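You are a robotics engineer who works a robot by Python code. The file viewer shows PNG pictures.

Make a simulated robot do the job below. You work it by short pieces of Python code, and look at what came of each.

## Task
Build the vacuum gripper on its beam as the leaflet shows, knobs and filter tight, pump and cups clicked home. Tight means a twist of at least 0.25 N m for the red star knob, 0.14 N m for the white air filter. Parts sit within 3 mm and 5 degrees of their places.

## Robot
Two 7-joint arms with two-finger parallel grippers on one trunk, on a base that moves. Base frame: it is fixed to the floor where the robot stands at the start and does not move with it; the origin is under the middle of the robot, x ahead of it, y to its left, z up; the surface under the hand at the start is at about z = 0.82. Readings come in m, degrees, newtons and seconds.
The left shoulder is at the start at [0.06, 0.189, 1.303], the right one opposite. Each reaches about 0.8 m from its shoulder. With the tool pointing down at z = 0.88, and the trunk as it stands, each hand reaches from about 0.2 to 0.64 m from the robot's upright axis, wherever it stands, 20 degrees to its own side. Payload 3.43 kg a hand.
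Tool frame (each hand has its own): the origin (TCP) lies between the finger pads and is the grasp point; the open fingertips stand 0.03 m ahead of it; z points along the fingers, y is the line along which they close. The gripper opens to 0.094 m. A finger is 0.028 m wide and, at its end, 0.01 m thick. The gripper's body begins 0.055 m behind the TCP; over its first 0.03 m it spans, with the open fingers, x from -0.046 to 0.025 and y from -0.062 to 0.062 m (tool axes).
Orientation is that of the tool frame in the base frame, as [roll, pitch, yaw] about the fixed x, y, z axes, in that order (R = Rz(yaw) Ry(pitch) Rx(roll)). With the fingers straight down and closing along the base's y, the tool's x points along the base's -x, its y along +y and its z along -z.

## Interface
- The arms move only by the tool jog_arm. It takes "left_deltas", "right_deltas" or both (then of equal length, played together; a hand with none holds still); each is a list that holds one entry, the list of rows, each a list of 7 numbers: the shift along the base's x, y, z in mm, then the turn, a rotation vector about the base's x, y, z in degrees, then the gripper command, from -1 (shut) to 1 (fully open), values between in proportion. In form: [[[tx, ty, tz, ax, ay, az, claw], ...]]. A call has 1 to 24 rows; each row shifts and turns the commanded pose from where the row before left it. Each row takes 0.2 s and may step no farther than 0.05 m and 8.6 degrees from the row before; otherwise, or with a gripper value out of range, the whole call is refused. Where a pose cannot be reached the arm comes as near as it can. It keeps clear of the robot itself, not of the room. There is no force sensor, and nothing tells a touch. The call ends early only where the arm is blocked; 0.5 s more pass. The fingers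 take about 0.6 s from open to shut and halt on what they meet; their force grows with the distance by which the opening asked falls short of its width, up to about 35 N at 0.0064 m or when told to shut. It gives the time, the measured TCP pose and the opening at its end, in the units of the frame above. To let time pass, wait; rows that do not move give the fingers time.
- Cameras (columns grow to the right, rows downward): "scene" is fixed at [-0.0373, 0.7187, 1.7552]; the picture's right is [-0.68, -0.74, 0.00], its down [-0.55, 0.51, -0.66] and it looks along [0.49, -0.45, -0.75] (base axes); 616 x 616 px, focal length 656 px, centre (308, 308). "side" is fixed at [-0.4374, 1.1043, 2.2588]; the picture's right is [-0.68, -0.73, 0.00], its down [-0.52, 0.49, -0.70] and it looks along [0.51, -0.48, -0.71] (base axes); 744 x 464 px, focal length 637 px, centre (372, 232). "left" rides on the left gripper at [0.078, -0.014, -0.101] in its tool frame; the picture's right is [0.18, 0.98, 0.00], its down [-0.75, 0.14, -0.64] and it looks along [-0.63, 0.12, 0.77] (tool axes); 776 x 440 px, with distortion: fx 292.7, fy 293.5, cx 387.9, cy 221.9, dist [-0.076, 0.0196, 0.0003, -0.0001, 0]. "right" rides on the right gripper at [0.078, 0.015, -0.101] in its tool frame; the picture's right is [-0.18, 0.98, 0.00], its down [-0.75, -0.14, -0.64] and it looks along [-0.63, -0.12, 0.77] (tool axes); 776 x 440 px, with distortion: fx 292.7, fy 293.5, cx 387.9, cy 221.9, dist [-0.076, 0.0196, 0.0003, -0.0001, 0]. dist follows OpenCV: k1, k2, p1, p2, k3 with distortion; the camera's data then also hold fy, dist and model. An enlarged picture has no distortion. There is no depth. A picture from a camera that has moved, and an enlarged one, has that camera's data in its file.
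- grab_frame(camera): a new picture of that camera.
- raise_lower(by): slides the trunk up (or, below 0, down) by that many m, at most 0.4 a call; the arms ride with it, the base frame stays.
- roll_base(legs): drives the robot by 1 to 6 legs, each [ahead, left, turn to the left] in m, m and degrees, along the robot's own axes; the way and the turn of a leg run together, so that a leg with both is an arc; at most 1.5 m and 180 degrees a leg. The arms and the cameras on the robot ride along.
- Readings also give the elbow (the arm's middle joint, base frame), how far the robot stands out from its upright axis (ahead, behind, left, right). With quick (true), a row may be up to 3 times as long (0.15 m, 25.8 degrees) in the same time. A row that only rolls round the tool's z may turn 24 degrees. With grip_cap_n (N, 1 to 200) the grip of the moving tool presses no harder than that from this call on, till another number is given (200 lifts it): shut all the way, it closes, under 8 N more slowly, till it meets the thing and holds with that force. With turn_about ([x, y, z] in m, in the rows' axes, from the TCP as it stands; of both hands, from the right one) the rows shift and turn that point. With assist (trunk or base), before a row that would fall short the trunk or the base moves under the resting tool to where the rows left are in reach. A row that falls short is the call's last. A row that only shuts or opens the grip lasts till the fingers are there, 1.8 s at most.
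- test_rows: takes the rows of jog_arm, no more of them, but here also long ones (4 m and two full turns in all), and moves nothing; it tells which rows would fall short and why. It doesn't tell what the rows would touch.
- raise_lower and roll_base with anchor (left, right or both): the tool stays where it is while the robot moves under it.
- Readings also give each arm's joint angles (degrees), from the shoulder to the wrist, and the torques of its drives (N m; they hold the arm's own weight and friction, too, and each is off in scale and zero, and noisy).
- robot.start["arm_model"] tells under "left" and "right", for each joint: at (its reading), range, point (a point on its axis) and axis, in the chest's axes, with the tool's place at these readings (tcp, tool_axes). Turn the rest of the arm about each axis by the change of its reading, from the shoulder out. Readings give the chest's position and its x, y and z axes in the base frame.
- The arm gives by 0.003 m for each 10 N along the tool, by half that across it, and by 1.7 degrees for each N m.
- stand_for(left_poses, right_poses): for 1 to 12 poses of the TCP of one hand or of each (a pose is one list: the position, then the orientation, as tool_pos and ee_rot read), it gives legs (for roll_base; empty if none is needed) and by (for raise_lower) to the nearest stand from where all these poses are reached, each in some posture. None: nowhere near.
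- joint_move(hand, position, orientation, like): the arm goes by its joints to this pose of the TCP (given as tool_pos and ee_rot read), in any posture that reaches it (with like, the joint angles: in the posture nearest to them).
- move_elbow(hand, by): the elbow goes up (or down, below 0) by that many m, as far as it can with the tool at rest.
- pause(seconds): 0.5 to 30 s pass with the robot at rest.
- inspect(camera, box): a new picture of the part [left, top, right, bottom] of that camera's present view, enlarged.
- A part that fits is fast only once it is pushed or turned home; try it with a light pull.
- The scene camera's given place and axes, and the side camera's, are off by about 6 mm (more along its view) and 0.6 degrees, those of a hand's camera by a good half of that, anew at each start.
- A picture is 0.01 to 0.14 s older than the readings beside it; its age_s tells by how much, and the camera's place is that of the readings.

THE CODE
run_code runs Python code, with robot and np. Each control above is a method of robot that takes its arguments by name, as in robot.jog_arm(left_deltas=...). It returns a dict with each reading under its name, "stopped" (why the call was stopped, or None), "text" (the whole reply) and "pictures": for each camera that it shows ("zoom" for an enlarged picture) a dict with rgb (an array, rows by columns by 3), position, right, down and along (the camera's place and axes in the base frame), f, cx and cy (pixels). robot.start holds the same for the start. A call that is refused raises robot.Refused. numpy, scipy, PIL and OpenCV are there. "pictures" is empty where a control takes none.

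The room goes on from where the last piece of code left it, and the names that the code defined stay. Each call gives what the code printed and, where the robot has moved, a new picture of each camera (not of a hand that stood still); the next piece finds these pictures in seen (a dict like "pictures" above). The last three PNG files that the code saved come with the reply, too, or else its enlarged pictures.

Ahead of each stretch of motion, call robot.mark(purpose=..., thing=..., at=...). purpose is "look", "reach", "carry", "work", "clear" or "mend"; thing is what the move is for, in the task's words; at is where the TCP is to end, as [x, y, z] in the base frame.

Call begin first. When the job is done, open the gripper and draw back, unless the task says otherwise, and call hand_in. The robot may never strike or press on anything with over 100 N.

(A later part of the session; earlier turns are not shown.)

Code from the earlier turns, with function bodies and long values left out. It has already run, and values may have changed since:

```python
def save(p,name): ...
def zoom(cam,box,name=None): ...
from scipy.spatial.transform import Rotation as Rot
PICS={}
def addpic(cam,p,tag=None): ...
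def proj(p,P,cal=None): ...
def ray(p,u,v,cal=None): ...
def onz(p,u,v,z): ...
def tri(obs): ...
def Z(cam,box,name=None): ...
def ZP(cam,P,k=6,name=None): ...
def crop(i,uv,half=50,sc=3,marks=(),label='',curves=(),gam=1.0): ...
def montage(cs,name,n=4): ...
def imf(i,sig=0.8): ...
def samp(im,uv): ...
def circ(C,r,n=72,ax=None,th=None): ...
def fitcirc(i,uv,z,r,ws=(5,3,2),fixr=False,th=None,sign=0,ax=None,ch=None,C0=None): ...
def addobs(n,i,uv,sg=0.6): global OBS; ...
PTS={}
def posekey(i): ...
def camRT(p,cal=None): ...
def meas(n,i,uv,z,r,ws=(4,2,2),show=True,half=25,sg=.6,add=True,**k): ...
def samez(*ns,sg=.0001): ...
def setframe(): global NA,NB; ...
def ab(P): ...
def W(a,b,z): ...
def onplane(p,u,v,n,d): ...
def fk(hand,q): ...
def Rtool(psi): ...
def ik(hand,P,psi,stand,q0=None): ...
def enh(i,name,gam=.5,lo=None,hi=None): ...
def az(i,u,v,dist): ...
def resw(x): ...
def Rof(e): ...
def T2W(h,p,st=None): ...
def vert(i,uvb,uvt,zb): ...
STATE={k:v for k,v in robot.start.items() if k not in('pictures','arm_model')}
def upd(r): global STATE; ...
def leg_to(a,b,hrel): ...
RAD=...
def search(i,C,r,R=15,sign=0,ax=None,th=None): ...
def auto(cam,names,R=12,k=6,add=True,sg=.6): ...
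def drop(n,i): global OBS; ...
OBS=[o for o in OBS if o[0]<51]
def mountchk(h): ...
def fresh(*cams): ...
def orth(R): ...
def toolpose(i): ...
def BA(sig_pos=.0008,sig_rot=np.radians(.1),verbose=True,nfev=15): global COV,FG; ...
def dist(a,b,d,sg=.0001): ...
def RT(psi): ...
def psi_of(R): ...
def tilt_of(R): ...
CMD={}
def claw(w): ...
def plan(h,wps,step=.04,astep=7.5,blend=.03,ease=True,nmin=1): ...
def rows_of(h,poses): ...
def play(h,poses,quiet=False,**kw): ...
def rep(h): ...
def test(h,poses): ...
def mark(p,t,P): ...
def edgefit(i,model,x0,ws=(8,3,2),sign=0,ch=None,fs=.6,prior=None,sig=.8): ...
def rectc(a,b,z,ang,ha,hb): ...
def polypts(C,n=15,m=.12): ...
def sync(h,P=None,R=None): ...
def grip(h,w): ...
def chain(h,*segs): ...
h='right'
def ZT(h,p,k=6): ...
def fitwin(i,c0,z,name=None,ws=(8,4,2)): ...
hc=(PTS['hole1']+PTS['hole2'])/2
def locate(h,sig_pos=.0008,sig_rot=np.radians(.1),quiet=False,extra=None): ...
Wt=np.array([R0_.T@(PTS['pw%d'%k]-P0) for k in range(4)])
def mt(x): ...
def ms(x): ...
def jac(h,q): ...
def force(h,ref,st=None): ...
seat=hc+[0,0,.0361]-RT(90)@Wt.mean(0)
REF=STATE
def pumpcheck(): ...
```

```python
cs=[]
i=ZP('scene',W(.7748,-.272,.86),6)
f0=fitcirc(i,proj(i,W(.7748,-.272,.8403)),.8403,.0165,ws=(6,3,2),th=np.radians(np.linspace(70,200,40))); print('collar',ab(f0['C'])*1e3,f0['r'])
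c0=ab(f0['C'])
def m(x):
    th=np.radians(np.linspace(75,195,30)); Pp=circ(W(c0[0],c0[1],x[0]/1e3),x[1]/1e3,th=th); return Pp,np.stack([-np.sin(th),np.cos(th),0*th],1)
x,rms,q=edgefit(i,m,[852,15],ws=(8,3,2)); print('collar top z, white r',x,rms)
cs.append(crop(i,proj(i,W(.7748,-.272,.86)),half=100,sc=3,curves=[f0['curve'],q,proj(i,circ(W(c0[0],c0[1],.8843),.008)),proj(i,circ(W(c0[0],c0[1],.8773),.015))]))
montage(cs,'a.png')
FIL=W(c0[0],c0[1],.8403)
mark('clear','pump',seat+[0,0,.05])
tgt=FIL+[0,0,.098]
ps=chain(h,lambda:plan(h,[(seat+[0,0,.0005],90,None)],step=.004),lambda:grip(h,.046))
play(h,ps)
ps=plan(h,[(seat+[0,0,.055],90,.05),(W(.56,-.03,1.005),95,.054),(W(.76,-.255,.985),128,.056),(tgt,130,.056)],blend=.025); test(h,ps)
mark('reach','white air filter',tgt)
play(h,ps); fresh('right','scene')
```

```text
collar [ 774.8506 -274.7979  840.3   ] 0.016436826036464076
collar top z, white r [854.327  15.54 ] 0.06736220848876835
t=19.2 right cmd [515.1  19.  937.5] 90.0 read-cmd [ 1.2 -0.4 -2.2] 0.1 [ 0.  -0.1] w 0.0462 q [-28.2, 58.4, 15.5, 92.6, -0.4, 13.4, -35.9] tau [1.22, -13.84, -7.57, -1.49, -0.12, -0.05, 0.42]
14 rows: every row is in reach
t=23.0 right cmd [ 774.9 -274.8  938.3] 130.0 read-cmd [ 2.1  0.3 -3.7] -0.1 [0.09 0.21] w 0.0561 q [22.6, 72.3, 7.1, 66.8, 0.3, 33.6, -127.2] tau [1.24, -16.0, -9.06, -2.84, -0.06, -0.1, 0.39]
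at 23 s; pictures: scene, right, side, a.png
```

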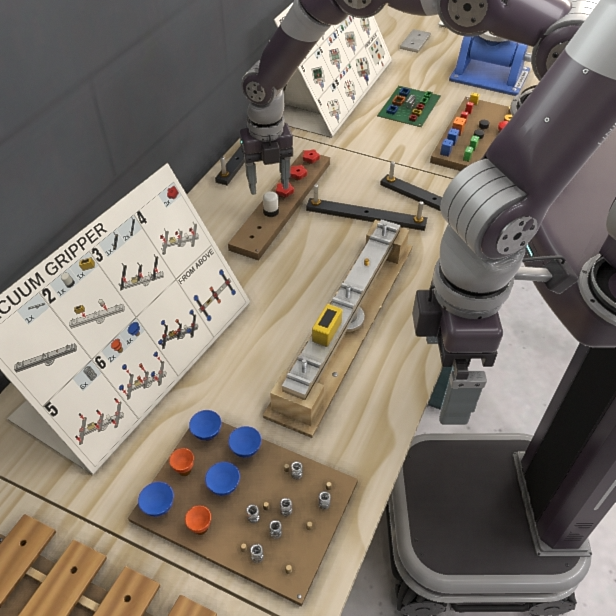

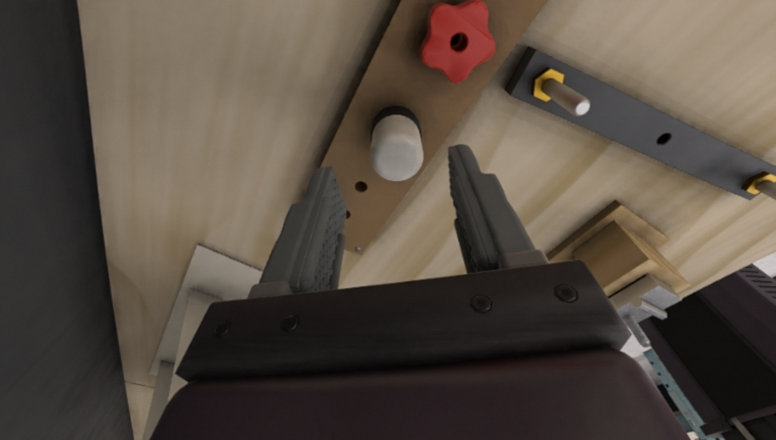

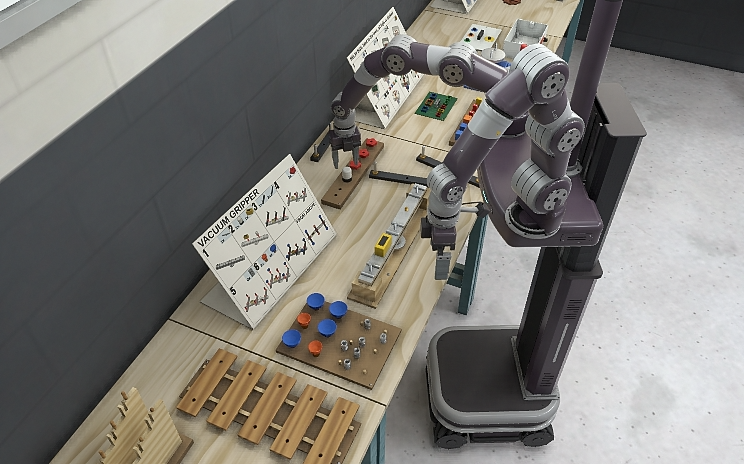

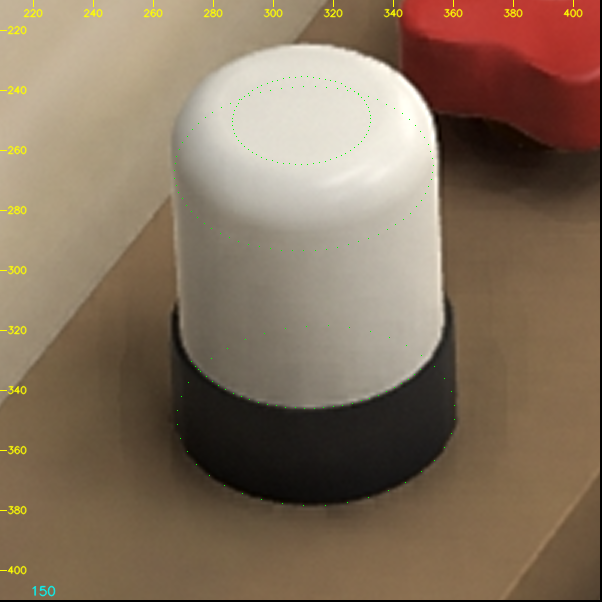

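```python
cs=[]
PTS['th1']=W(.7747,-.2208,.8403);RAD['th1']=.005
auto('scene',['th1'],R=5)
auto('right',['K1','th1','Ah','pscr'],R=25)
def arcfit(i,C,r,span=60,ws=(8,3,2),fixr=True,ch=None,sign=0):
    t=camRT(PICS[i])[1]-C; a0=np.arctan2(t[1],t[0]); th=a0+np.radians(np.linspace(-span,span,40))
    return fitcirc(i,proj(i,C),C[2],r,ws=ws,th=th,fixr=fixr,ch=ch,sign=sign)
P,R=locate('right')
Cf=FIL+[0,0,.014]
i=ZP('right',Cf,4); f=arcfit(i,Cf,.0155,ch=[1,1,1]); print(ab(f['C'])*1e3,f['rms']); addobs('filc',i,f['uv'],1.5); cs.append(crop(i,f['uv'],half=140,sc=1,curves=[f['curve']]))
f=arcfit(150,Cf,.0155,ch=[1,1,1],span=75); print(ab(f['C'])*1e3,f['rms']); addobs('filc',150,f['uv'],.7)
montage(cs,'a.png',6)
OBS=[o for o in OBS if o[0]!=128]
BA(verbose=['K1','th1','Ah','pscr','filc','hole1','hole2','studL','studM','studR','nip','pw0','pw2'])
P,R=locate('right')
```

```text
th1 scene 153 d px [0.1 0.1] rms 0.1 d mm [-0.06  0.03]
K1 right 154 d px [-10.6   6. ] rms 0.45 d mm [0.56 0.87]
th1 right 155 d px [-0.8 -4.3] rms 0.23 d mm [ 0.39 -0.55]
Ah right 156 d px [-14.4  -0.9] rms 0.16 d mm [1.82 0.89]
pscr right 157 d px [-0.1 -2.7] rms 0.28 d mm [ 0.28 -0.54]
locate right [ 776.88 -274.32  934.78] 129.86 [0.18 0.12] sd [0.18 0.16 0.2 ] res [('K1', 0.5), ('th1', 2.1), ('Ah', 0.2), ('pscr', 1.4)] []
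[ 774.7657 -274.8889  854.3   ] 0.2075118507856776
[ 774.8294 -274.8079  854.3   ] 0.013992351627020429
cost 78.9 dof 257 FG [13.52 47.47 28.59] [0.1  0.22 1.23]
scene rot [ 0.17 -0.23 -0.52] mm [-1.24  0.87 11.55] sd [0.05 0.05 0.06] [1.03 1.16 1.35]
side rot [-0.33 -0.19  0.1 ] mm [ 1.87 -2.89  6.12] sd [0.06 0.07 0.07] [2.21 2.08 2.32]
left rot [ 0.04  0.22 -0.28] mm [ 3.68 -0.32  0.86] sd [0.07 0.07 0.06] [0.24 0.81 1.04]
right rot [ 0.03  0.19 -0.24] mm [-3.24 -1.08  0.11] sd [0.06 0.06 0.06] [0.21 0.8  1.03]
Ah [ 594.8 -370.4  833.4] [0.4 0.5 1.3] 5 
K1 [ 775.2 -339.7  859.3] [0.4 0.5 1.3] 4 
filc [ 775.  -274.7  854.2] [0.4 0.5 1.3] 2 
hole1 [515.   35.6 895.1] [0.3 0.3 1.3] 7 
hole2 [515.1   3.7 895.1] [0.3 0.3 1.3] 8 124:1.1
nip [ 515.5 -160.7  906.8] [0.4 0.4 1.4] 2 
pscr [ 746.7 -157.   840.4] [0.3 0.4 1.3] 4 
pw0 [ 783.8 -184.6  876.5] [0.3 0.4 1.3] 4 
pw2 [ 765.9 -224.7  876.4] [0.3 0.4 1.3] 4 
studL [515.1 109.4 923. ] [0.3 0.3 1.3] 4 
studM [515.3 -70.2 923. ] [0.3 0.3 1.3] 2 
studR [ 515.5 -250.   923. ] [0.4 0.5 1.3] 4 21:1.7
th1 [ 774.9 -220.8  840. ] [0.3 0.4 1.3] 2 
locate right [ 777.12 -274.05  934.48] 129.89 [0.09 0.17] sd [0.16 0.13 0.17] res [('K1', 0.1), ('th1', 0.0), ('Ah', 0.0), ('pscr', 0.1), ('filc', 0.3)] []
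at 23 s; pictures: a.png
```

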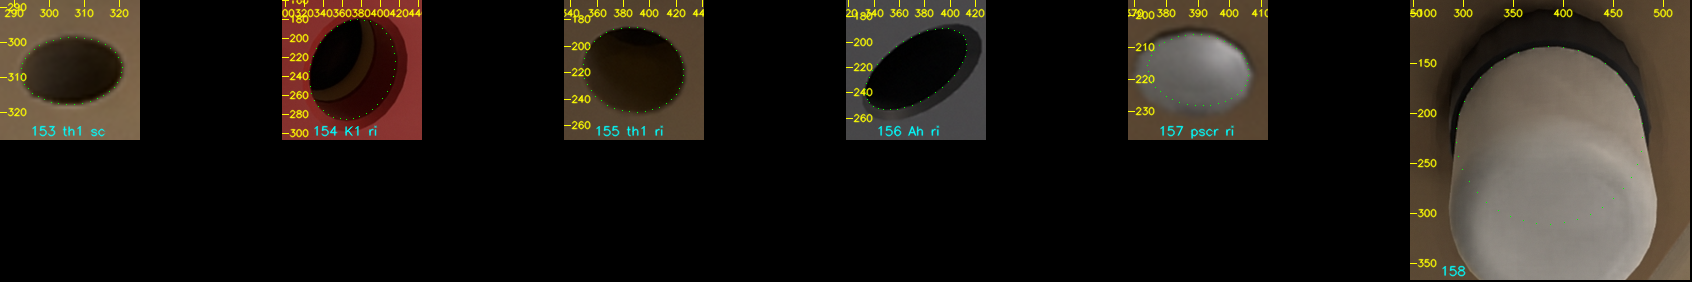

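```python
sync(h)
FIL=PTS['filc']-[0,0,.014]
g=FIL+[0,0,.0465]
mark('reach','white air filter',g)
play(h,chain(h,lambda:plan(h,[(g+[0,0,.025],130,.05),(g,130,.044)],step=.025,blend=.005),lambda:grip(h,0)))
fresh('right','scene')
cs=[]
auto('right',['K1','th1','Ah'],R=25)
P,R=locate('right')
Cf=PTS['filc']
i=ZP('right',Cf,3.5); f=arcfit(i,Cf,.0155,ch=[1,1,1]); print(ab(f['C'])*1e3,f['rms']); cs.append(crop(i,f['uv'],half=140,sc=1,curves=[f['curve']]))
print('filter collar top in tool',R.T@(f['C']-P)*1e3)
montage(cs,'a.png',6)
```

```text
sync right actual-cmd [ 2.27  0.74 -3.82] [ 0.19 -0.02 -0.11]
t=24.7 right cmd [ 775.  -274.7  886.7] 130.0 read-cmd [-1.  -2.2  3.7] 0.3 [-0.05  0.22] w 0.0292 q [22.8, 79.9, 7.0, 60.8, 0.5, 32.4, -128.2] tau [0.93, -15.68, -9.37, -3.04, -0.13, -0.02, 0.42]
K1 right 161 d px [-16.8   9.4] rms 0.34 d mm [0.64 1.08]
th1 right 162 d px [ 22.9 -25.5] rms 0.56 d mm [-0.58 -4.65]
Ah right 163 d px [-21.2   0. ] rms 0.15 d mm [2.05 1.2 ]
locate right [ 775.82 -276.31  894.56] 130.38 [0.89 0.6 ] sd [0.38 0.29 0.85] res [('K1', 1.3), ('th1', 5.4), ('Ah', 1.0)] []
[ 774.7161 -273.5896  854.1715] 0.45404421907349457
filter collar top in tool [-2.8693 -0.1642 40.3926]
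at 25 s; pictures: scene, right, side, a.png
```

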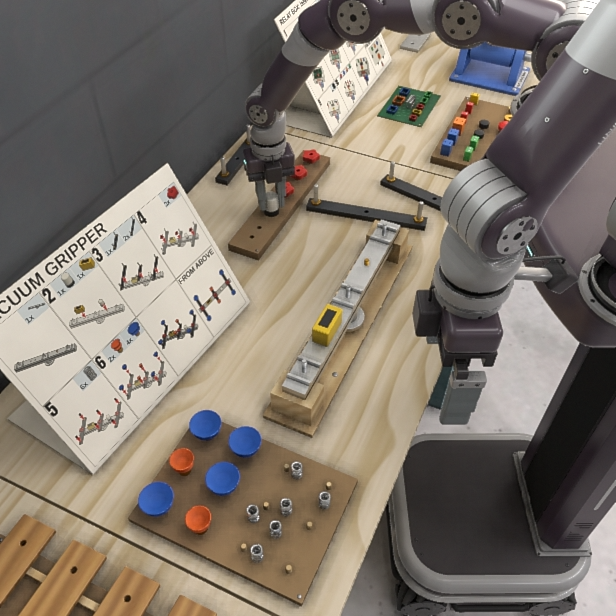

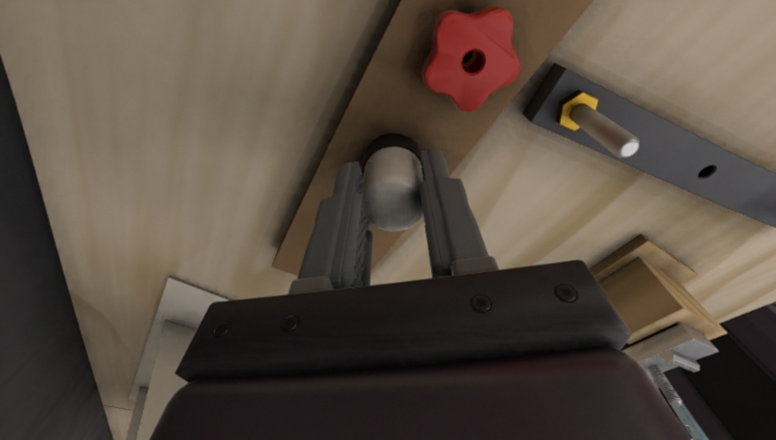

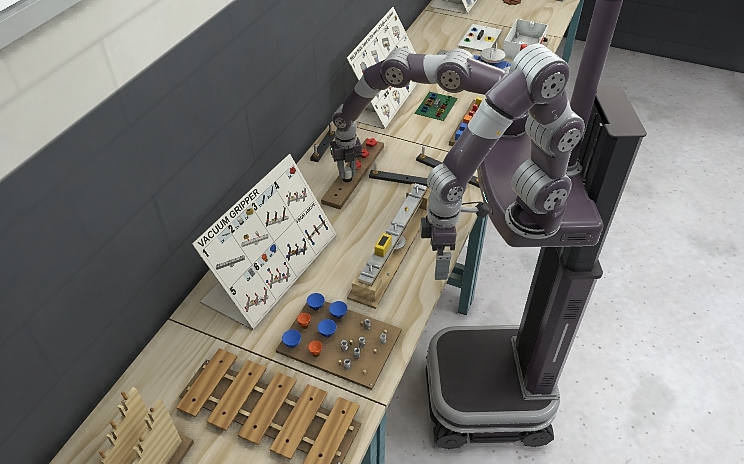

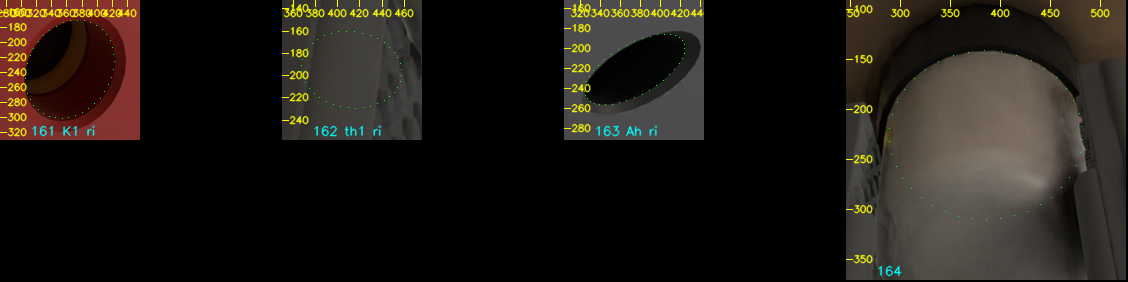

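```python
drop('th1',162)
cs=[]
isc=ZP('scene',Cf,6); f2=arcfit(isc,Cf,.0155,ch=[1,1,1],span=50); print('scene: filter now',ab(f2['C'])*1e3,'before',ab(Cf)*1e3); 
cs.append(crop(isc,proj(isc,Cf+[0,0,.01]),half=120,sc=2,curves=[f2['curve']]))
PTS['filc2']=f2['C']; addobs('filc2',164,f['uv'],1.)
P,R=locate('right')
fil_t=R.T@(f2['C']-P); print('collar top in tool',fil_t*1e3,'axis in tool',R.T@[0,0,-1.])
# silhouette check of the white body in the hand picture
def sil(i,A,B,r,n=12):
    t=camRT(PICS[i])[1]; ax=(B-A)/np.linalg.norm(B-A); v=t-A; v=v-ax*(v@ax); d=np.linalg.norm(v); v/=d; w=np.cross(ax,v); c=r/d; s_=np.sqrt(1-c*c)
    f_=np.linspace(0,1,n)[:,None]; Pp=np.vstack([A+f_*(B-A)+r*(c*v+sg*s_*w) for sg in(1,-1)]); return Pp,np.vstack([np.repeat([ax*sg],n,0) for sg in(1,-1)])
i=ZT('right',[0,0,.02],3)
cs.append(crop(i,proj(i,Cf+[0,0,.012]),half=200,sc=1.2,gam=.6,curves=[proj(i,circ(f2['C'],.0155)),proj(i,circ(f2['C']-[0,0,.014],.0165)),proj(i,circ(f2['C']+[0,0,.025],.0155))]))
montage(cs,'a.png',6)
```

```text
scene: filter now [ 774.4047 -275.6696  854.1715] before [ 775.0136 -274.6852  854.1715]
locate right [ 774.72 -275.97  889.61] 130.46 [-0.03  0.26] sd [0.11 0.14 0.29] res [('K1', 0.2), ('Ah', 0.2), ('filc2', 1.7)] []
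collar top in tool [-0.2959  0.1411 35.4392] axis in tool [0.0039 0.0026 1.    ]
at 25 s; pictures: a.png
```

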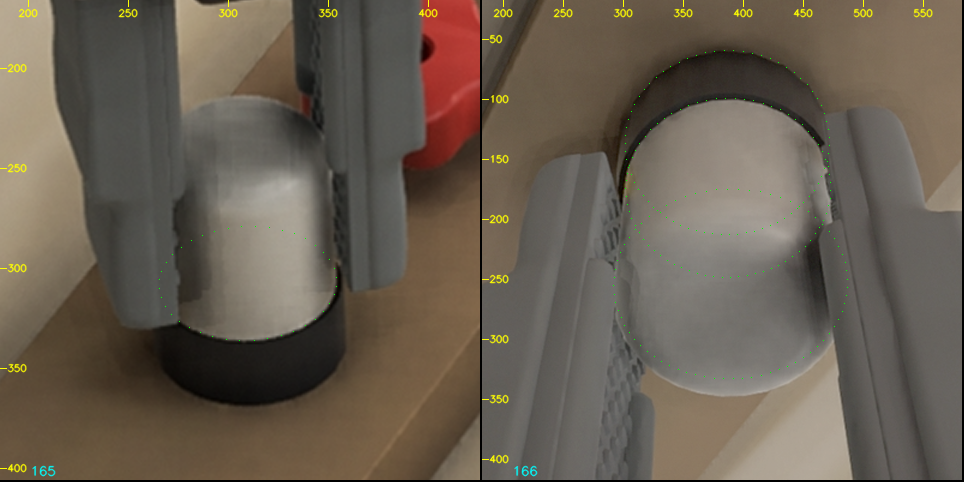

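```python
BEAM=['studL','studM','studR','nip','hole1','hole2']
BEAM0={n:PTS[n].copy() for n in BEAM}
def beamupdate(names=('studL','studM','studR')):
    D=[];B=[]
    for n in names:
        C=BEAM0[n]; i=ZP('scene',C,6); f=fitcirc(i,search(i,C,RAD[n],5),C[2],RAD[n],ws=(2,1.5),fixr=True)
        d=(ab(f['C'])-ab(C))[:2]; D.append(d); B.append(ab(C)[1]); print(n,(d*1e3).round(2),round(f['rms'],2),end='; ')
    D=np.array(D); pa=np.polyfit(B,D[:,0],1) if len(B)>1 else [0,D[0,0]]; db=D[:,1].mean()
    for n in BEAM0: PTS[n]=BEAM0[n]+NA*np.polyval(pa,ab(BEAM0[n])[1])+NB*db
    print()
beamupdate()
sync(h)
tgt=PTS['nip']+[0,0,.0494+.009]
ps=chain(h,lambda:plan(h,[(FIL+[0,0,.085],133,None),(W(.73,-.255,.985),147,None),(W(.53,-.165,1.005),190,None),(tgt+[0,0,.016],196,None)],blend=.025),lambda:plan(h,[(tgt,196,None)],step=.006,ease=False)); test(h,ps)
mark('carry','white air filter',tgt)
r=play(h,ps); fresh('right','scene'); print(r["right joints allow a turn about the tool's z of"])
```

```text
studL [ 0.37 -0.49] 0.19; studM [ 0.44 -0.61] 0.08; studR [ 0.36 -0.52] 0.11; 
sync right actual-cmd [-0.29 -1.28  2.94] [0.23 0.13 0.46]
14 rows: every row is in reach
t=28.5 right cmd [ 515.9 -161.2  965.2] -164.0 read-cmd [-0.3  0.4  1.3] -0.4 [ 0.15 -0.17] w 0.0292 q [-5.6, 25.0, 54.0, 99.8, -9.2, 1.0, -155.3] tau [1.23, -10.18, -6.77, -0.98, -0.14, 0.0, 0.45]
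[360.0, -170.0]
at 29 s; pictures: scene, right, side, 209_zoom.png, 210_zoom.png, 211_zoom.png
```

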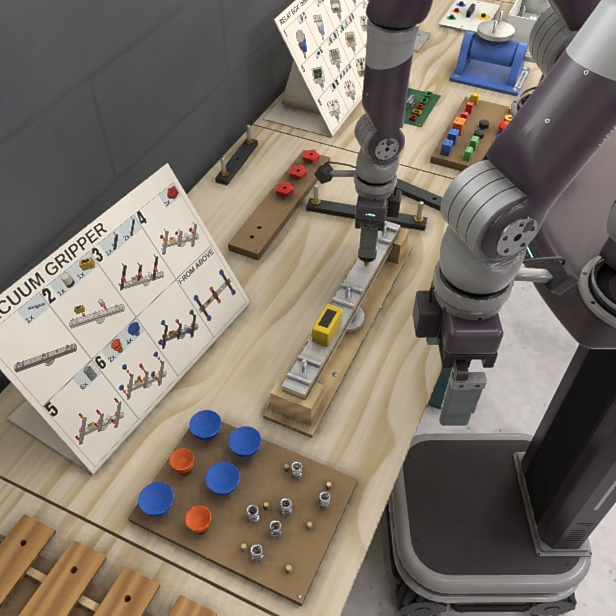

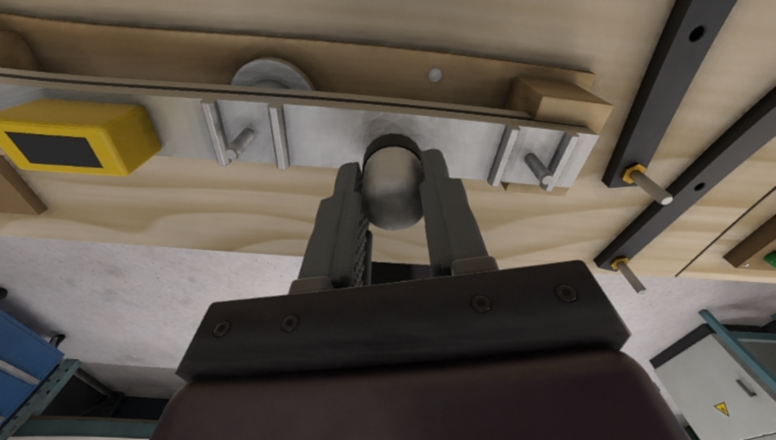

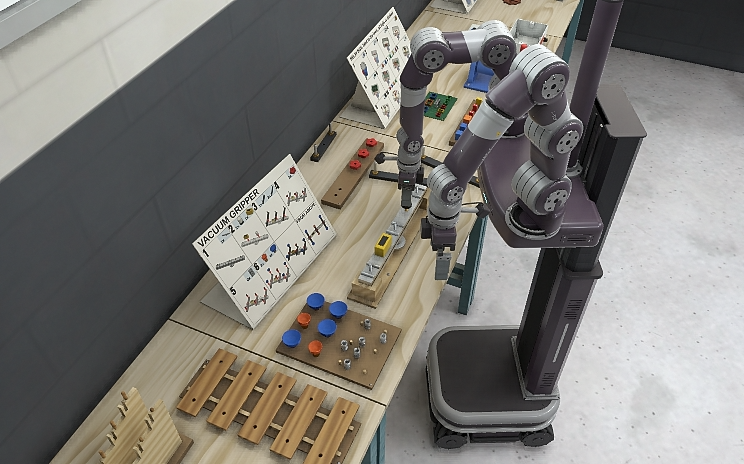

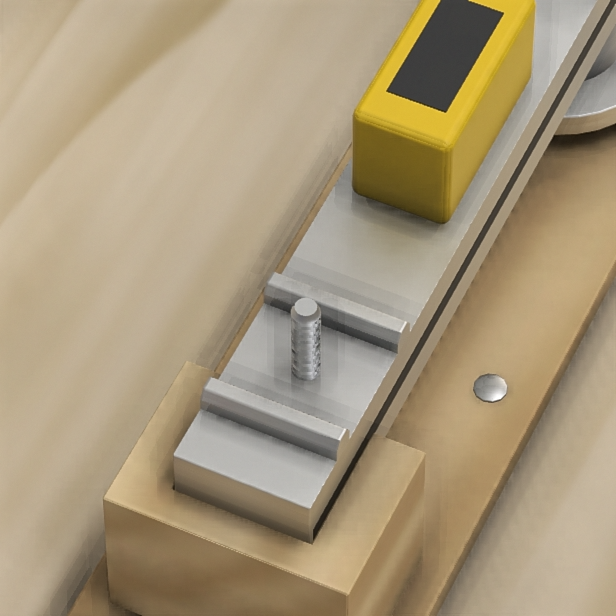

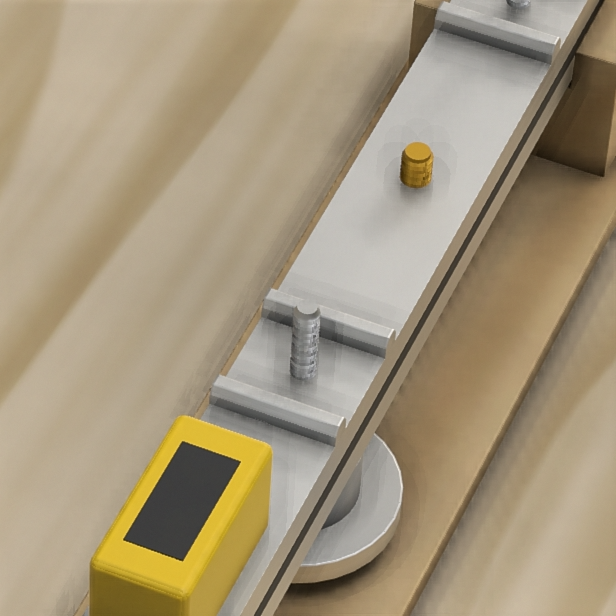

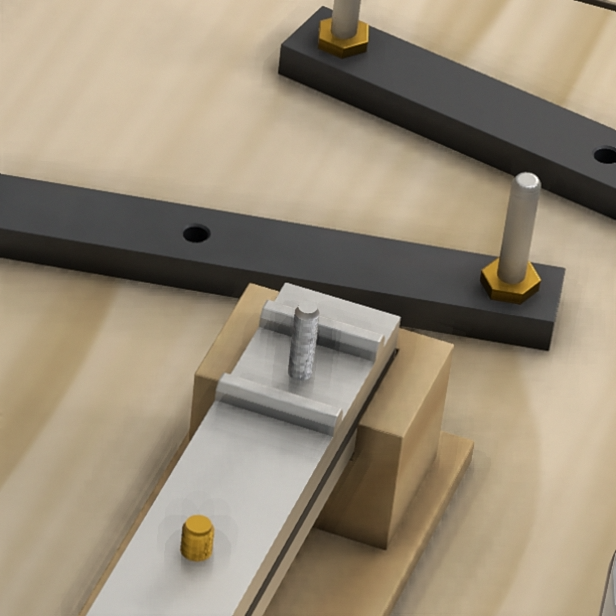

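```python
cs=[]
auto('right',['studM','studR','Ah','Bh'],R=25)
P,R=locate('right')
Cn=P+R@fil_t
i=ZP('right',Cn,3.5); f=arcfit(i,Cn,.0155,ch=[1,1,1]); print('in tool now',R.T@(f['C']-P)*1e3)
Cb=P+R@(fil_t+[0,0,.014]); print('filter bottom - nipple top',(ab(Cb)-ab(PTS['nip']))*1e3)
montage(cs,'a.png',6)
isc=ZP('scene',Cb,6)
montage([crop(isc,proj(isc,Cb),half=100,sc=3,gam=.7,curves=[proj(isc,circ(Cb,.0165)),proj(isc,circ(PTS['nip'],.0044))])],'b.png')
```

```text
studM right 172 d px [ 2.3 -3.4] rms 0.43 d mm [ 0.38 -0.3 ]
studR right 173 d px [-14.9  -9.3] rms 0.3 d mm [0.92 2.01]
Ah right 174 d px [-20.9  -5.4] rms 0.18 d mm [0.26 2.96]
Bh right 175 d px [-14.  -10.7] rms 0.28 d mm [1.82 4.26]
locate right [ 515.85 -159.77  965.75] -164.38 [ 0.23 -0.13] sd [0.11 0.1  0.08] res [('studM', 0.1), ('studR', 0.3), ('Ah', 0.1), ('Bh', 0.3)] []
in tool now [-0.6142 -0.0404 35.4376]
filter bottom - nipple top [-0.1297  1.0996  9.5165]
at 29 s; pictures: a.png, b.png
```

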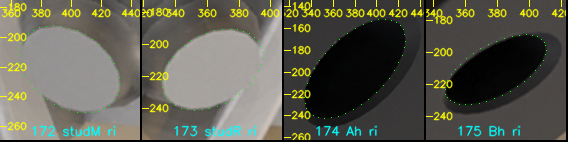

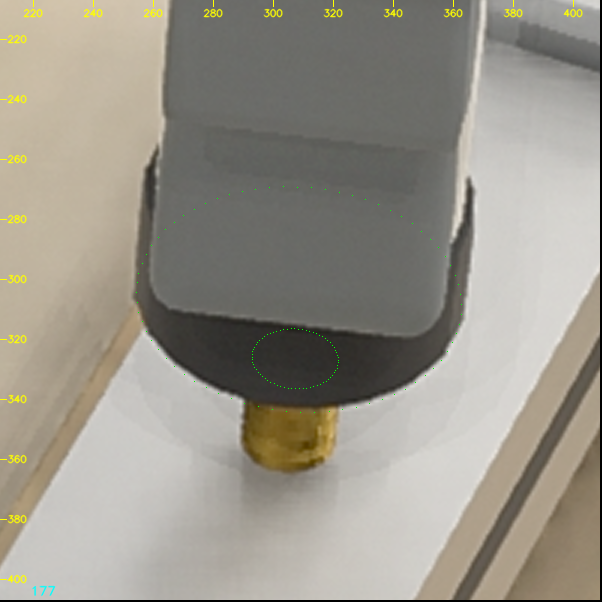

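```python
fil_t=np.array([-.0006,0,.0354]); filb=fil_t+[0,0,.014]
sync(h); REF=STATE
def filpose(dz,psi): R=RT(psi); return (PTS['nip']+[0,0,dz]-R@filb,R,0)
mark('carry','white air filter',filpose(-.004,196)[0])
play(h,[filpose(z,196) for z in(.006,.003,.001,-.001,-.003,-.004)]); force(h,REF)
fresh('right','scene')
def filcheck(names=('studM','studR','Ah','Bh'),show=True):
    global cs
    cs=[]
    if names: auto('right',names,R=25)
    P,R=locate('right')
    Cn=P+R@fil_t
    i=ZP('right',Cn,3.5); f=arcfit(i,Cn,.0155,ch=[1,1,1]); print('in tool now',R.T@(f['C']-P)*1e3)
    Cb=P+R@filb; print('filter bottom - nipple top',(ab(Cb)-ab(PTS['nip']))*1e3)
    isc=ZP('scene',PTS['nip'],6)
    Cq=PTS['nip'].copy(); Cq[2]=Cb[2]; f=arcfit(isc,Cq,.0165,span=70,ws=(6,3,2)); d=ab(f['C'])-ab(Cq)
    t=ray(isc,*f['uv']); s_=((Cq-t[0])[:2]@t[1][:2])/(t[1][:2]@t[1][:2]); print('scene: bottom above beam',round(((t[0]+s_*t[1])[2]-PTS['hole1'][2])*1e3,2),'lateral',((t[0]+s_*t[1]-Cq)[:2]*1e3).round(2))
    cs.append(crop(isc,proj(isc,PTS['nip']),half=90,sc=1.6,gam=.7,curves=[f['curve']]))
    montage(cs,'a.png',6)
filcheck()
```

```text
sync right actual-cmd [-0.08  1.43  0.56] [-0.03 -0.27 -0.38]
t=30.1 right cmd [ 516.5 -161.   952.2] -164.0 read-cmd [-0.6 -0.1 -0.9] 0.2 [ 0.06 -0.19] w 0.0292 q [-5.4, 26.2, 57.4, 95.5, -10.6, 0.8, -154.6] tau [1.19, -10.29, -6.82, -1.35, -0.15, -0.09, 0.41]
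  force on tool (a,b,z) [-0.8 -0.5  1. ] Mz -0.02 dtau [-0.04 -0.11 -0.05 -0.37 -0.01 -0.09 -0.04]
studM right 180 d px [ 8.3 11.7] rms 0.47 d mm [-1.13 -0.4 ]
studR right 181 d px [-14.4   8. ] rms 0.25 d mm [-1.01  0.92]
Ah right 182 d px [-21.8  14.3] rms 0.2 d mm [-1.48  1.28]
Bh right 183 d px [-12.2   3.3] rms 0.29 d mm [-0.83  1.48]
locate right [ 516.6  -160.44  951.19] -163.88 [ 0.1  -0.18] sd [0.1  0.09 0.07] res [('studM', 0.2), ('studR', 0.4), ('Ah', 0.2), ('Bh', 0.4)] []
in tool now [-0.5831 -0.0274 35.3999]
filter bottom - nipple top [ 0.169   0.4423 -5.006 ]
scene: bottom above beam 6.82 lateral [0.44 0.38]
at 30 s; pictures: scene, right, side, a.png
```

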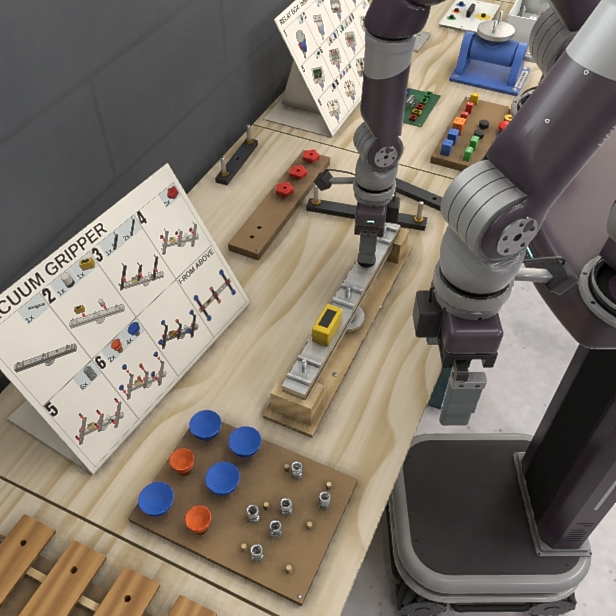

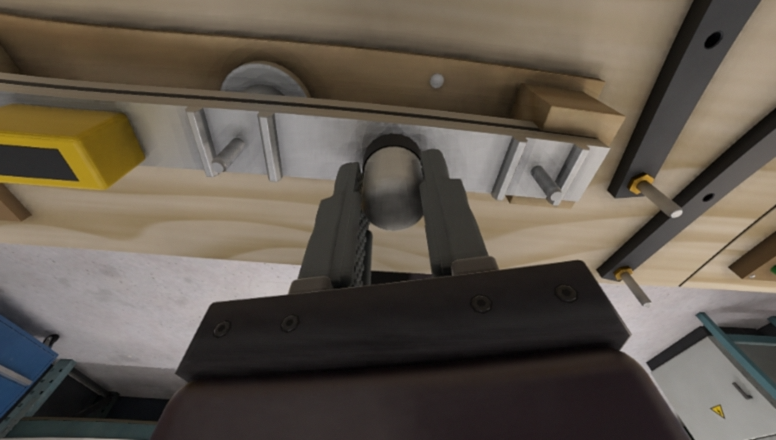

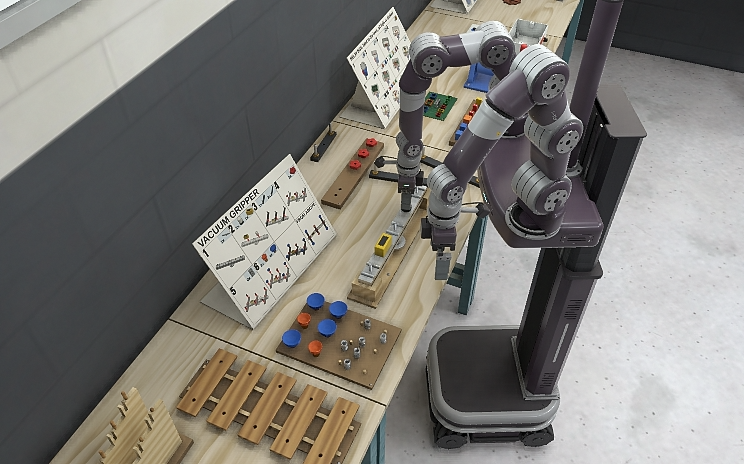

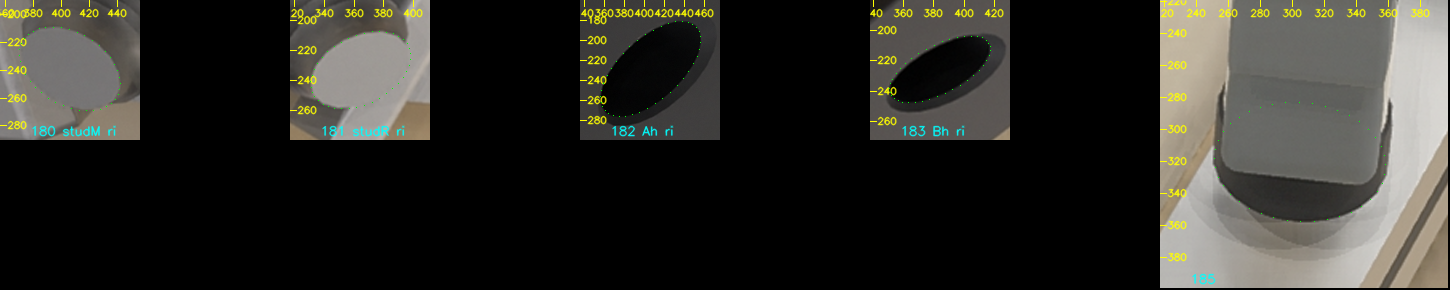

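```python
sync(h)
play(h,[filpose(z,196) for z in(-.007,-.009,-.0105)]); force(h,REF)
fresh('right','scene'); filcheck()
```

```text
sync right actual-cmd [ 0.09  0.6  -1.01] [-0.13 -0.16  0.12]
t=30.9 right cmd [ 516.5 -161.   945.7] -164.0 read-cmd [-1.6 -0.6  3.4] 0.2 [0.01 0.32] w 0.0292 q [-5.1, 29.5, 53.2, 98.1, -10.9, -1.0, -154.7] tau [1.37, -8.95, -5.27, -0.9, 0.05, -0.05, 0.35]
  force on tool (a,b,z) [-0.1  0.6  6.3] Mz 0.04 dtau [ 0.14  1.23  1.5   0.08  0.19 -0.05 -0.1 ]
studM right 188 d px [-0.3 12.2] rms 0.3 d mm [-1.25  0.37]
studR right 189 d px [-9.6  9.2] rms 0.22 d mm [-1.1   0.39]
Ah right 190 d px [-12.8   9.2] rms 0.22 d mm [-0.93  0.66]
Bh right 191 d px [-7.8  3.1] rms 0.27 d mm [-0.72  0.75]
locate right [ 516.13 -160.72  948.78] -163.87 [0.06 0.19] sd [0.1  0.08 0.07] res [('studM', 0.1), ('studR', 0.6), ('Ah', 0.4), ('Bh', 0.1)] []
in tool now [-0.6483 -0.0103 35.3999]
filter bottom - nipple top [-0.336   0.477  -7.4182]
scene: bottom above beam 4.14 lateral [-0.05 -0.04]
at 31 s; pictures: scene, side, a.png
```

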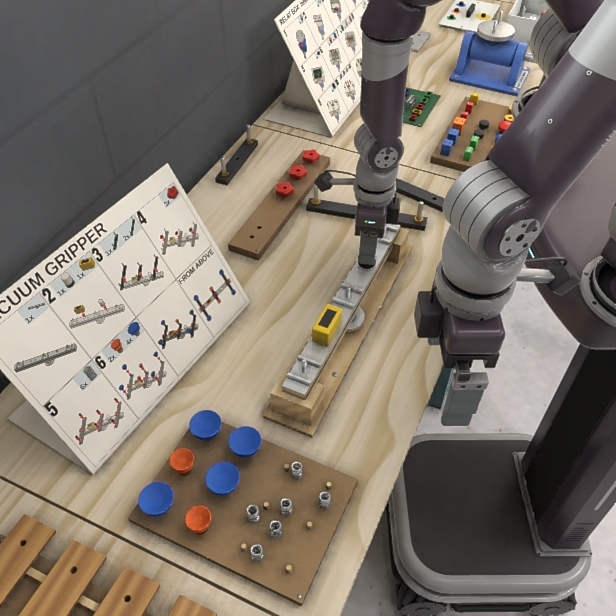

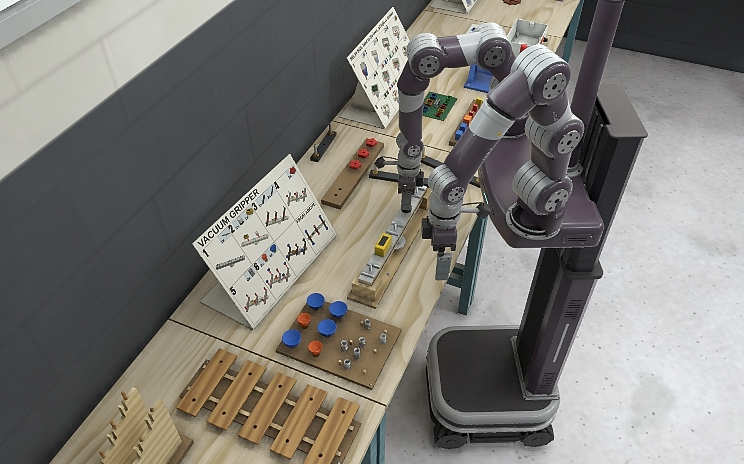

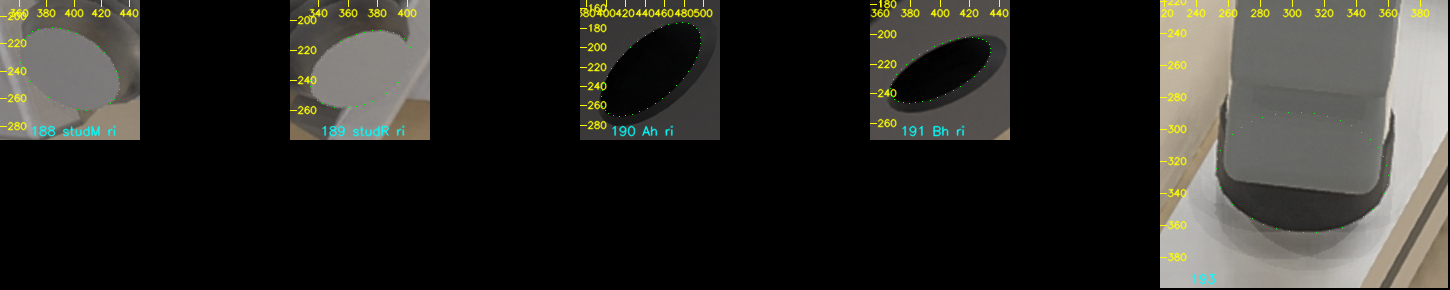

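```python
def turn(h,axisP,off_t,psi0,psi1,z0,z1,w=0,step=22.):
    n=int(np.ceil(abs(psi1-psi0)/step)); out=[]
    for k in range(1,n+1):
        R=RT(psi0+(psi1-psi0)*k/n); P=np.array([axisP[0],axisP[1],z0+(z1-z0)*k/n])-R@np.array([off_t[0],off_t[1],0]); out.append((P,R,w))
    return out
def twist(h):
    t=STATE[h+'_joint torques']; q=STATE[h+'_joint angles']; return t[6],t[4],q[4],q[6]
mark('work','white air filter',CMD[h]['P'])
zc=CMD[h]['P'][2]
try:
    r=play(h,turn(h,PTS['nip'],fil_t,196,76,zc,zc-.0005),grip_cap_n=15)
except robot.Refused as e: print('refused',e)
force(h,REF); print(r["right joints allow a turn about the tool's z of"])
fresh('right','scene')
def filheight():
    isc=ZP('scene',PTS['nip'],6)
    Cq=PTS['nip'].copy(); Cq[2]=PTS['hole1'][2]+.0025; f=arcfit(isc,Cq,.0165,span=70,ws=(8,3,2))
    t=ray(isc,*f['uv']); s_=((Cq-t[0])[:2]@t[1][:2])/(t[1][:2]@t[1][:2]); z=((t[0]+s_*t[1])[2]-PTS['hole1'][2])*1e3
    print('scene: bottom above beam',round(z,2),'lateral',((t[0]+s_*t[1]-Cq)[:2]*1e3).round(2))
    montage([crop(isc,proj(isc,PTS['nip']),half=90,sc=1.6,gam=.7,curves=[f['curve']])],'a.png',6); return z
filheight()
```

```text
t=32.7 right cmd [ 515.8 -161.8  945.2] 76.0 read-cmd [-0.4  1.   3.6] 0.1 [ 0.29 -0.07] w 0.0297 q [-5.3, 31.7, 50.7, 100.0, 3.0, -2.6, -48.2] tau [2.21, -8.11, -5.24, 0.53, 0.03, 0.16, 0.4]
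  force on tool (a,b,z) [1.1 5.2 3.3] Mz 0.03 dtau [ 0.98  2.07  1.53  1.51  0.17  0.16 -0.05]
[360.0, -290.0]
scene: bottom above beam 3.62 lateral [-0.05 -0.04]
at 33 s; pictures: scene, right, side, a.png
```

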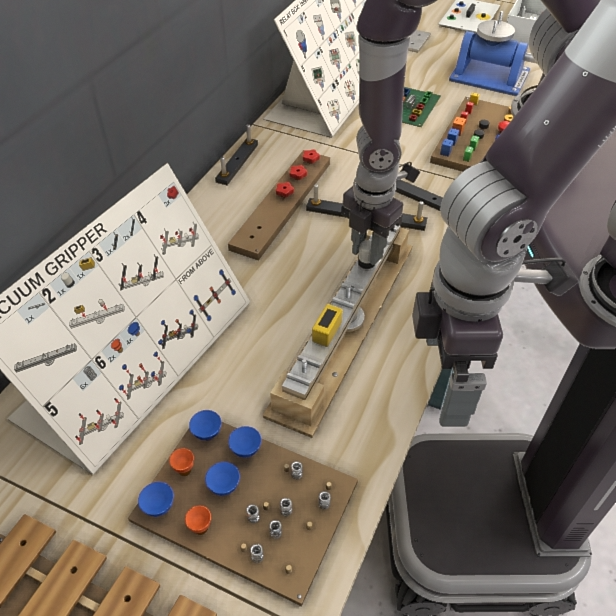

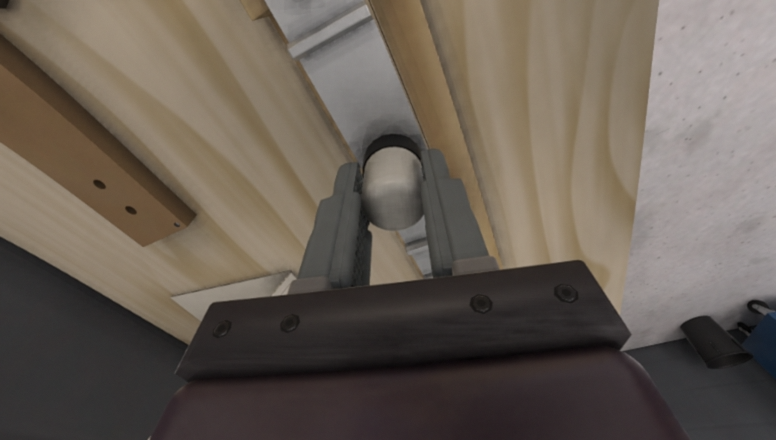

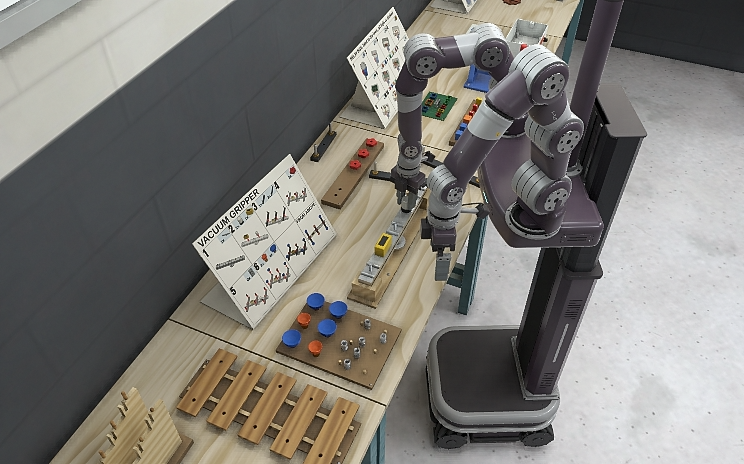

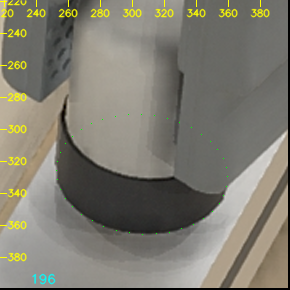

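```python
zc=CMD[h]['P'][2]
r=play(h,turn(h,PTS['nip'],fil_t,76,-136,zc,zc+.0001))
force(h,REF); print(r["right joints allow a turn about the tool's z of"])
fresh('right','scene'); filheight()
```

```text
t=35.0 right cmd [ 516.4 -160.8  945.3] -136.0 read-cmd [-2.  -0.9  1.9] 0.3 [-0.07 -0.07] w 0.0297 q [-5.1, 27.4, 57.9, 94.6, 97.9, 0.2, 68.4] tau [1.65, -7.91, -4.63, 0.36, 0.03, -0.3, 0.43]
  force on tool (a,b,z) [1.4 2.3 5. ] Mz 0.08 dtau [ 0.42  2.27  2.14  1.34  0.17 -0.3  -0.02]
[170.0, -360.0]
scene: bottom above beam 2.77 lateral [-0.06 -0.05]
at 35 s; pictures: scene, right, side, a.png
```

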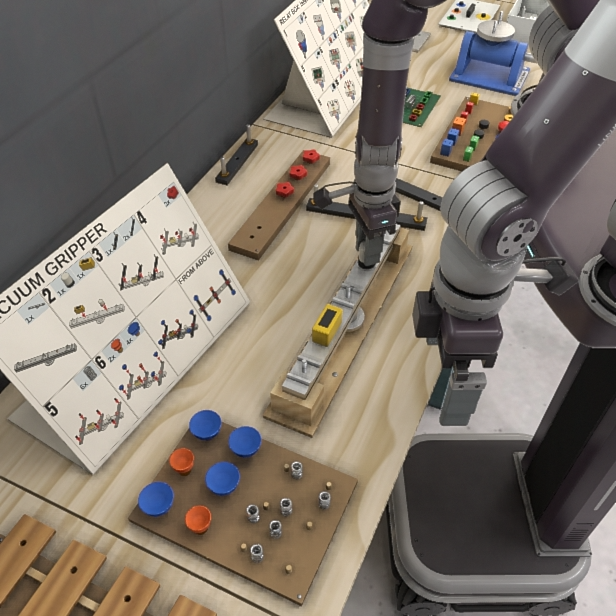

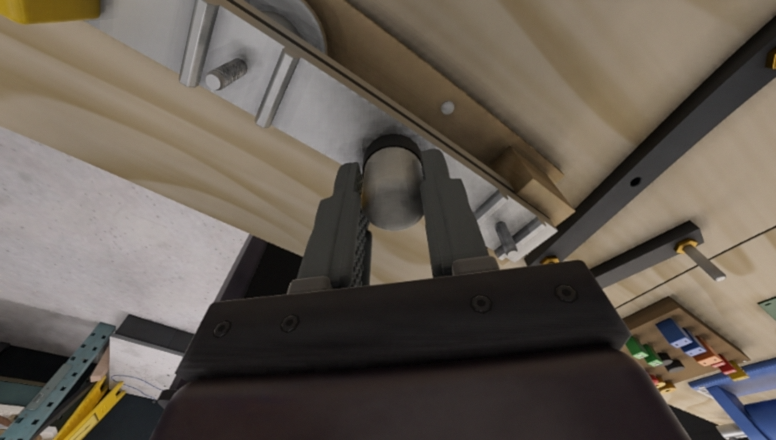

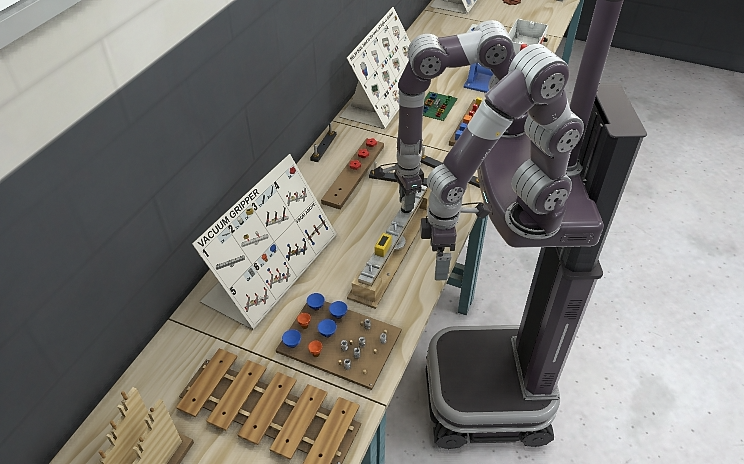

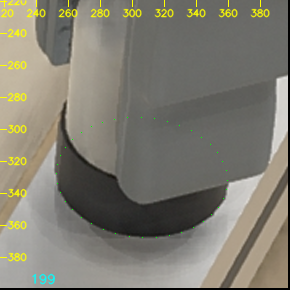

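```python
zc=CMD[h]['P'][2]
ps=turn(h,PTS['nip'],fil_t,-136,-276,zc,zc+.0002); test(h,ps)
r=play(h,ps); force(h,REF); print(r["right joints allow a turn about the tool's z of"])
fresh('scene'); z1=filheight()
zc=CMD[h]['P'][2]
ps=grip(h,.042)+turn(h,PTS['nip'],fil_t,-276,230,zc,zc+.001,w=.042,step=23.5); test(h,ps); print(len(ps))
r=play(h,ps); force(h,REF); print(r["right joints allow a turn about the tool's z of"])
fresh('right','scene'); filheight()
```

```text
7 rows: every row is in reach
t=36.9 right cmd [ 515.9 -161.8  945.5] 84.0 read-cmd [-1.2  1.2  0.7] 0.3 [ 0.3  -0.03] w 0.0297 q [-5.3, 26.0, 60.3, 93.0, 165.2, -0.3, 141.3] tau [2.18, -6.55, -3.63, 1.54, -0.1, -1.03, 0.4]
  force on tool (a,b,z) [2.3 5.3 6. ] Mz -0.0 dtau [ 0.95  3.63  3.14  2.52  0.04 -1.03 -0.05]
[30.0, -360.0]
scene: bottom above beam 2.14 lateral [-0.09 -0.08]
23 rows: every row is in reach
23
t=42.2 right cmd [ 516.3 -160.7  946.5] -130.0 read-cmd [-0.5 -0.5 -1.7] 0.5 [-0.27 -0.17] w 0.0413 q [-5.2, 28.9, 57.2, 94.2, -29.7, -0.2, -170.2] tau [0.9, -9.59, -6.92, -0.54, 0.0, -0.03, 0.45]
  force on tool (a,b,z) [ 1.3 -1.1 -0.7] Mz 0.07 dtau [-0.33  0.59 -0.15  0.44  0.14 -0.03  0.  ]
[360.0, -130.0]
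scene: bottom above beam 2.18 lateral [-0.08 -0.07]
at 42 s; pictures: scene, right, side, a.png
```

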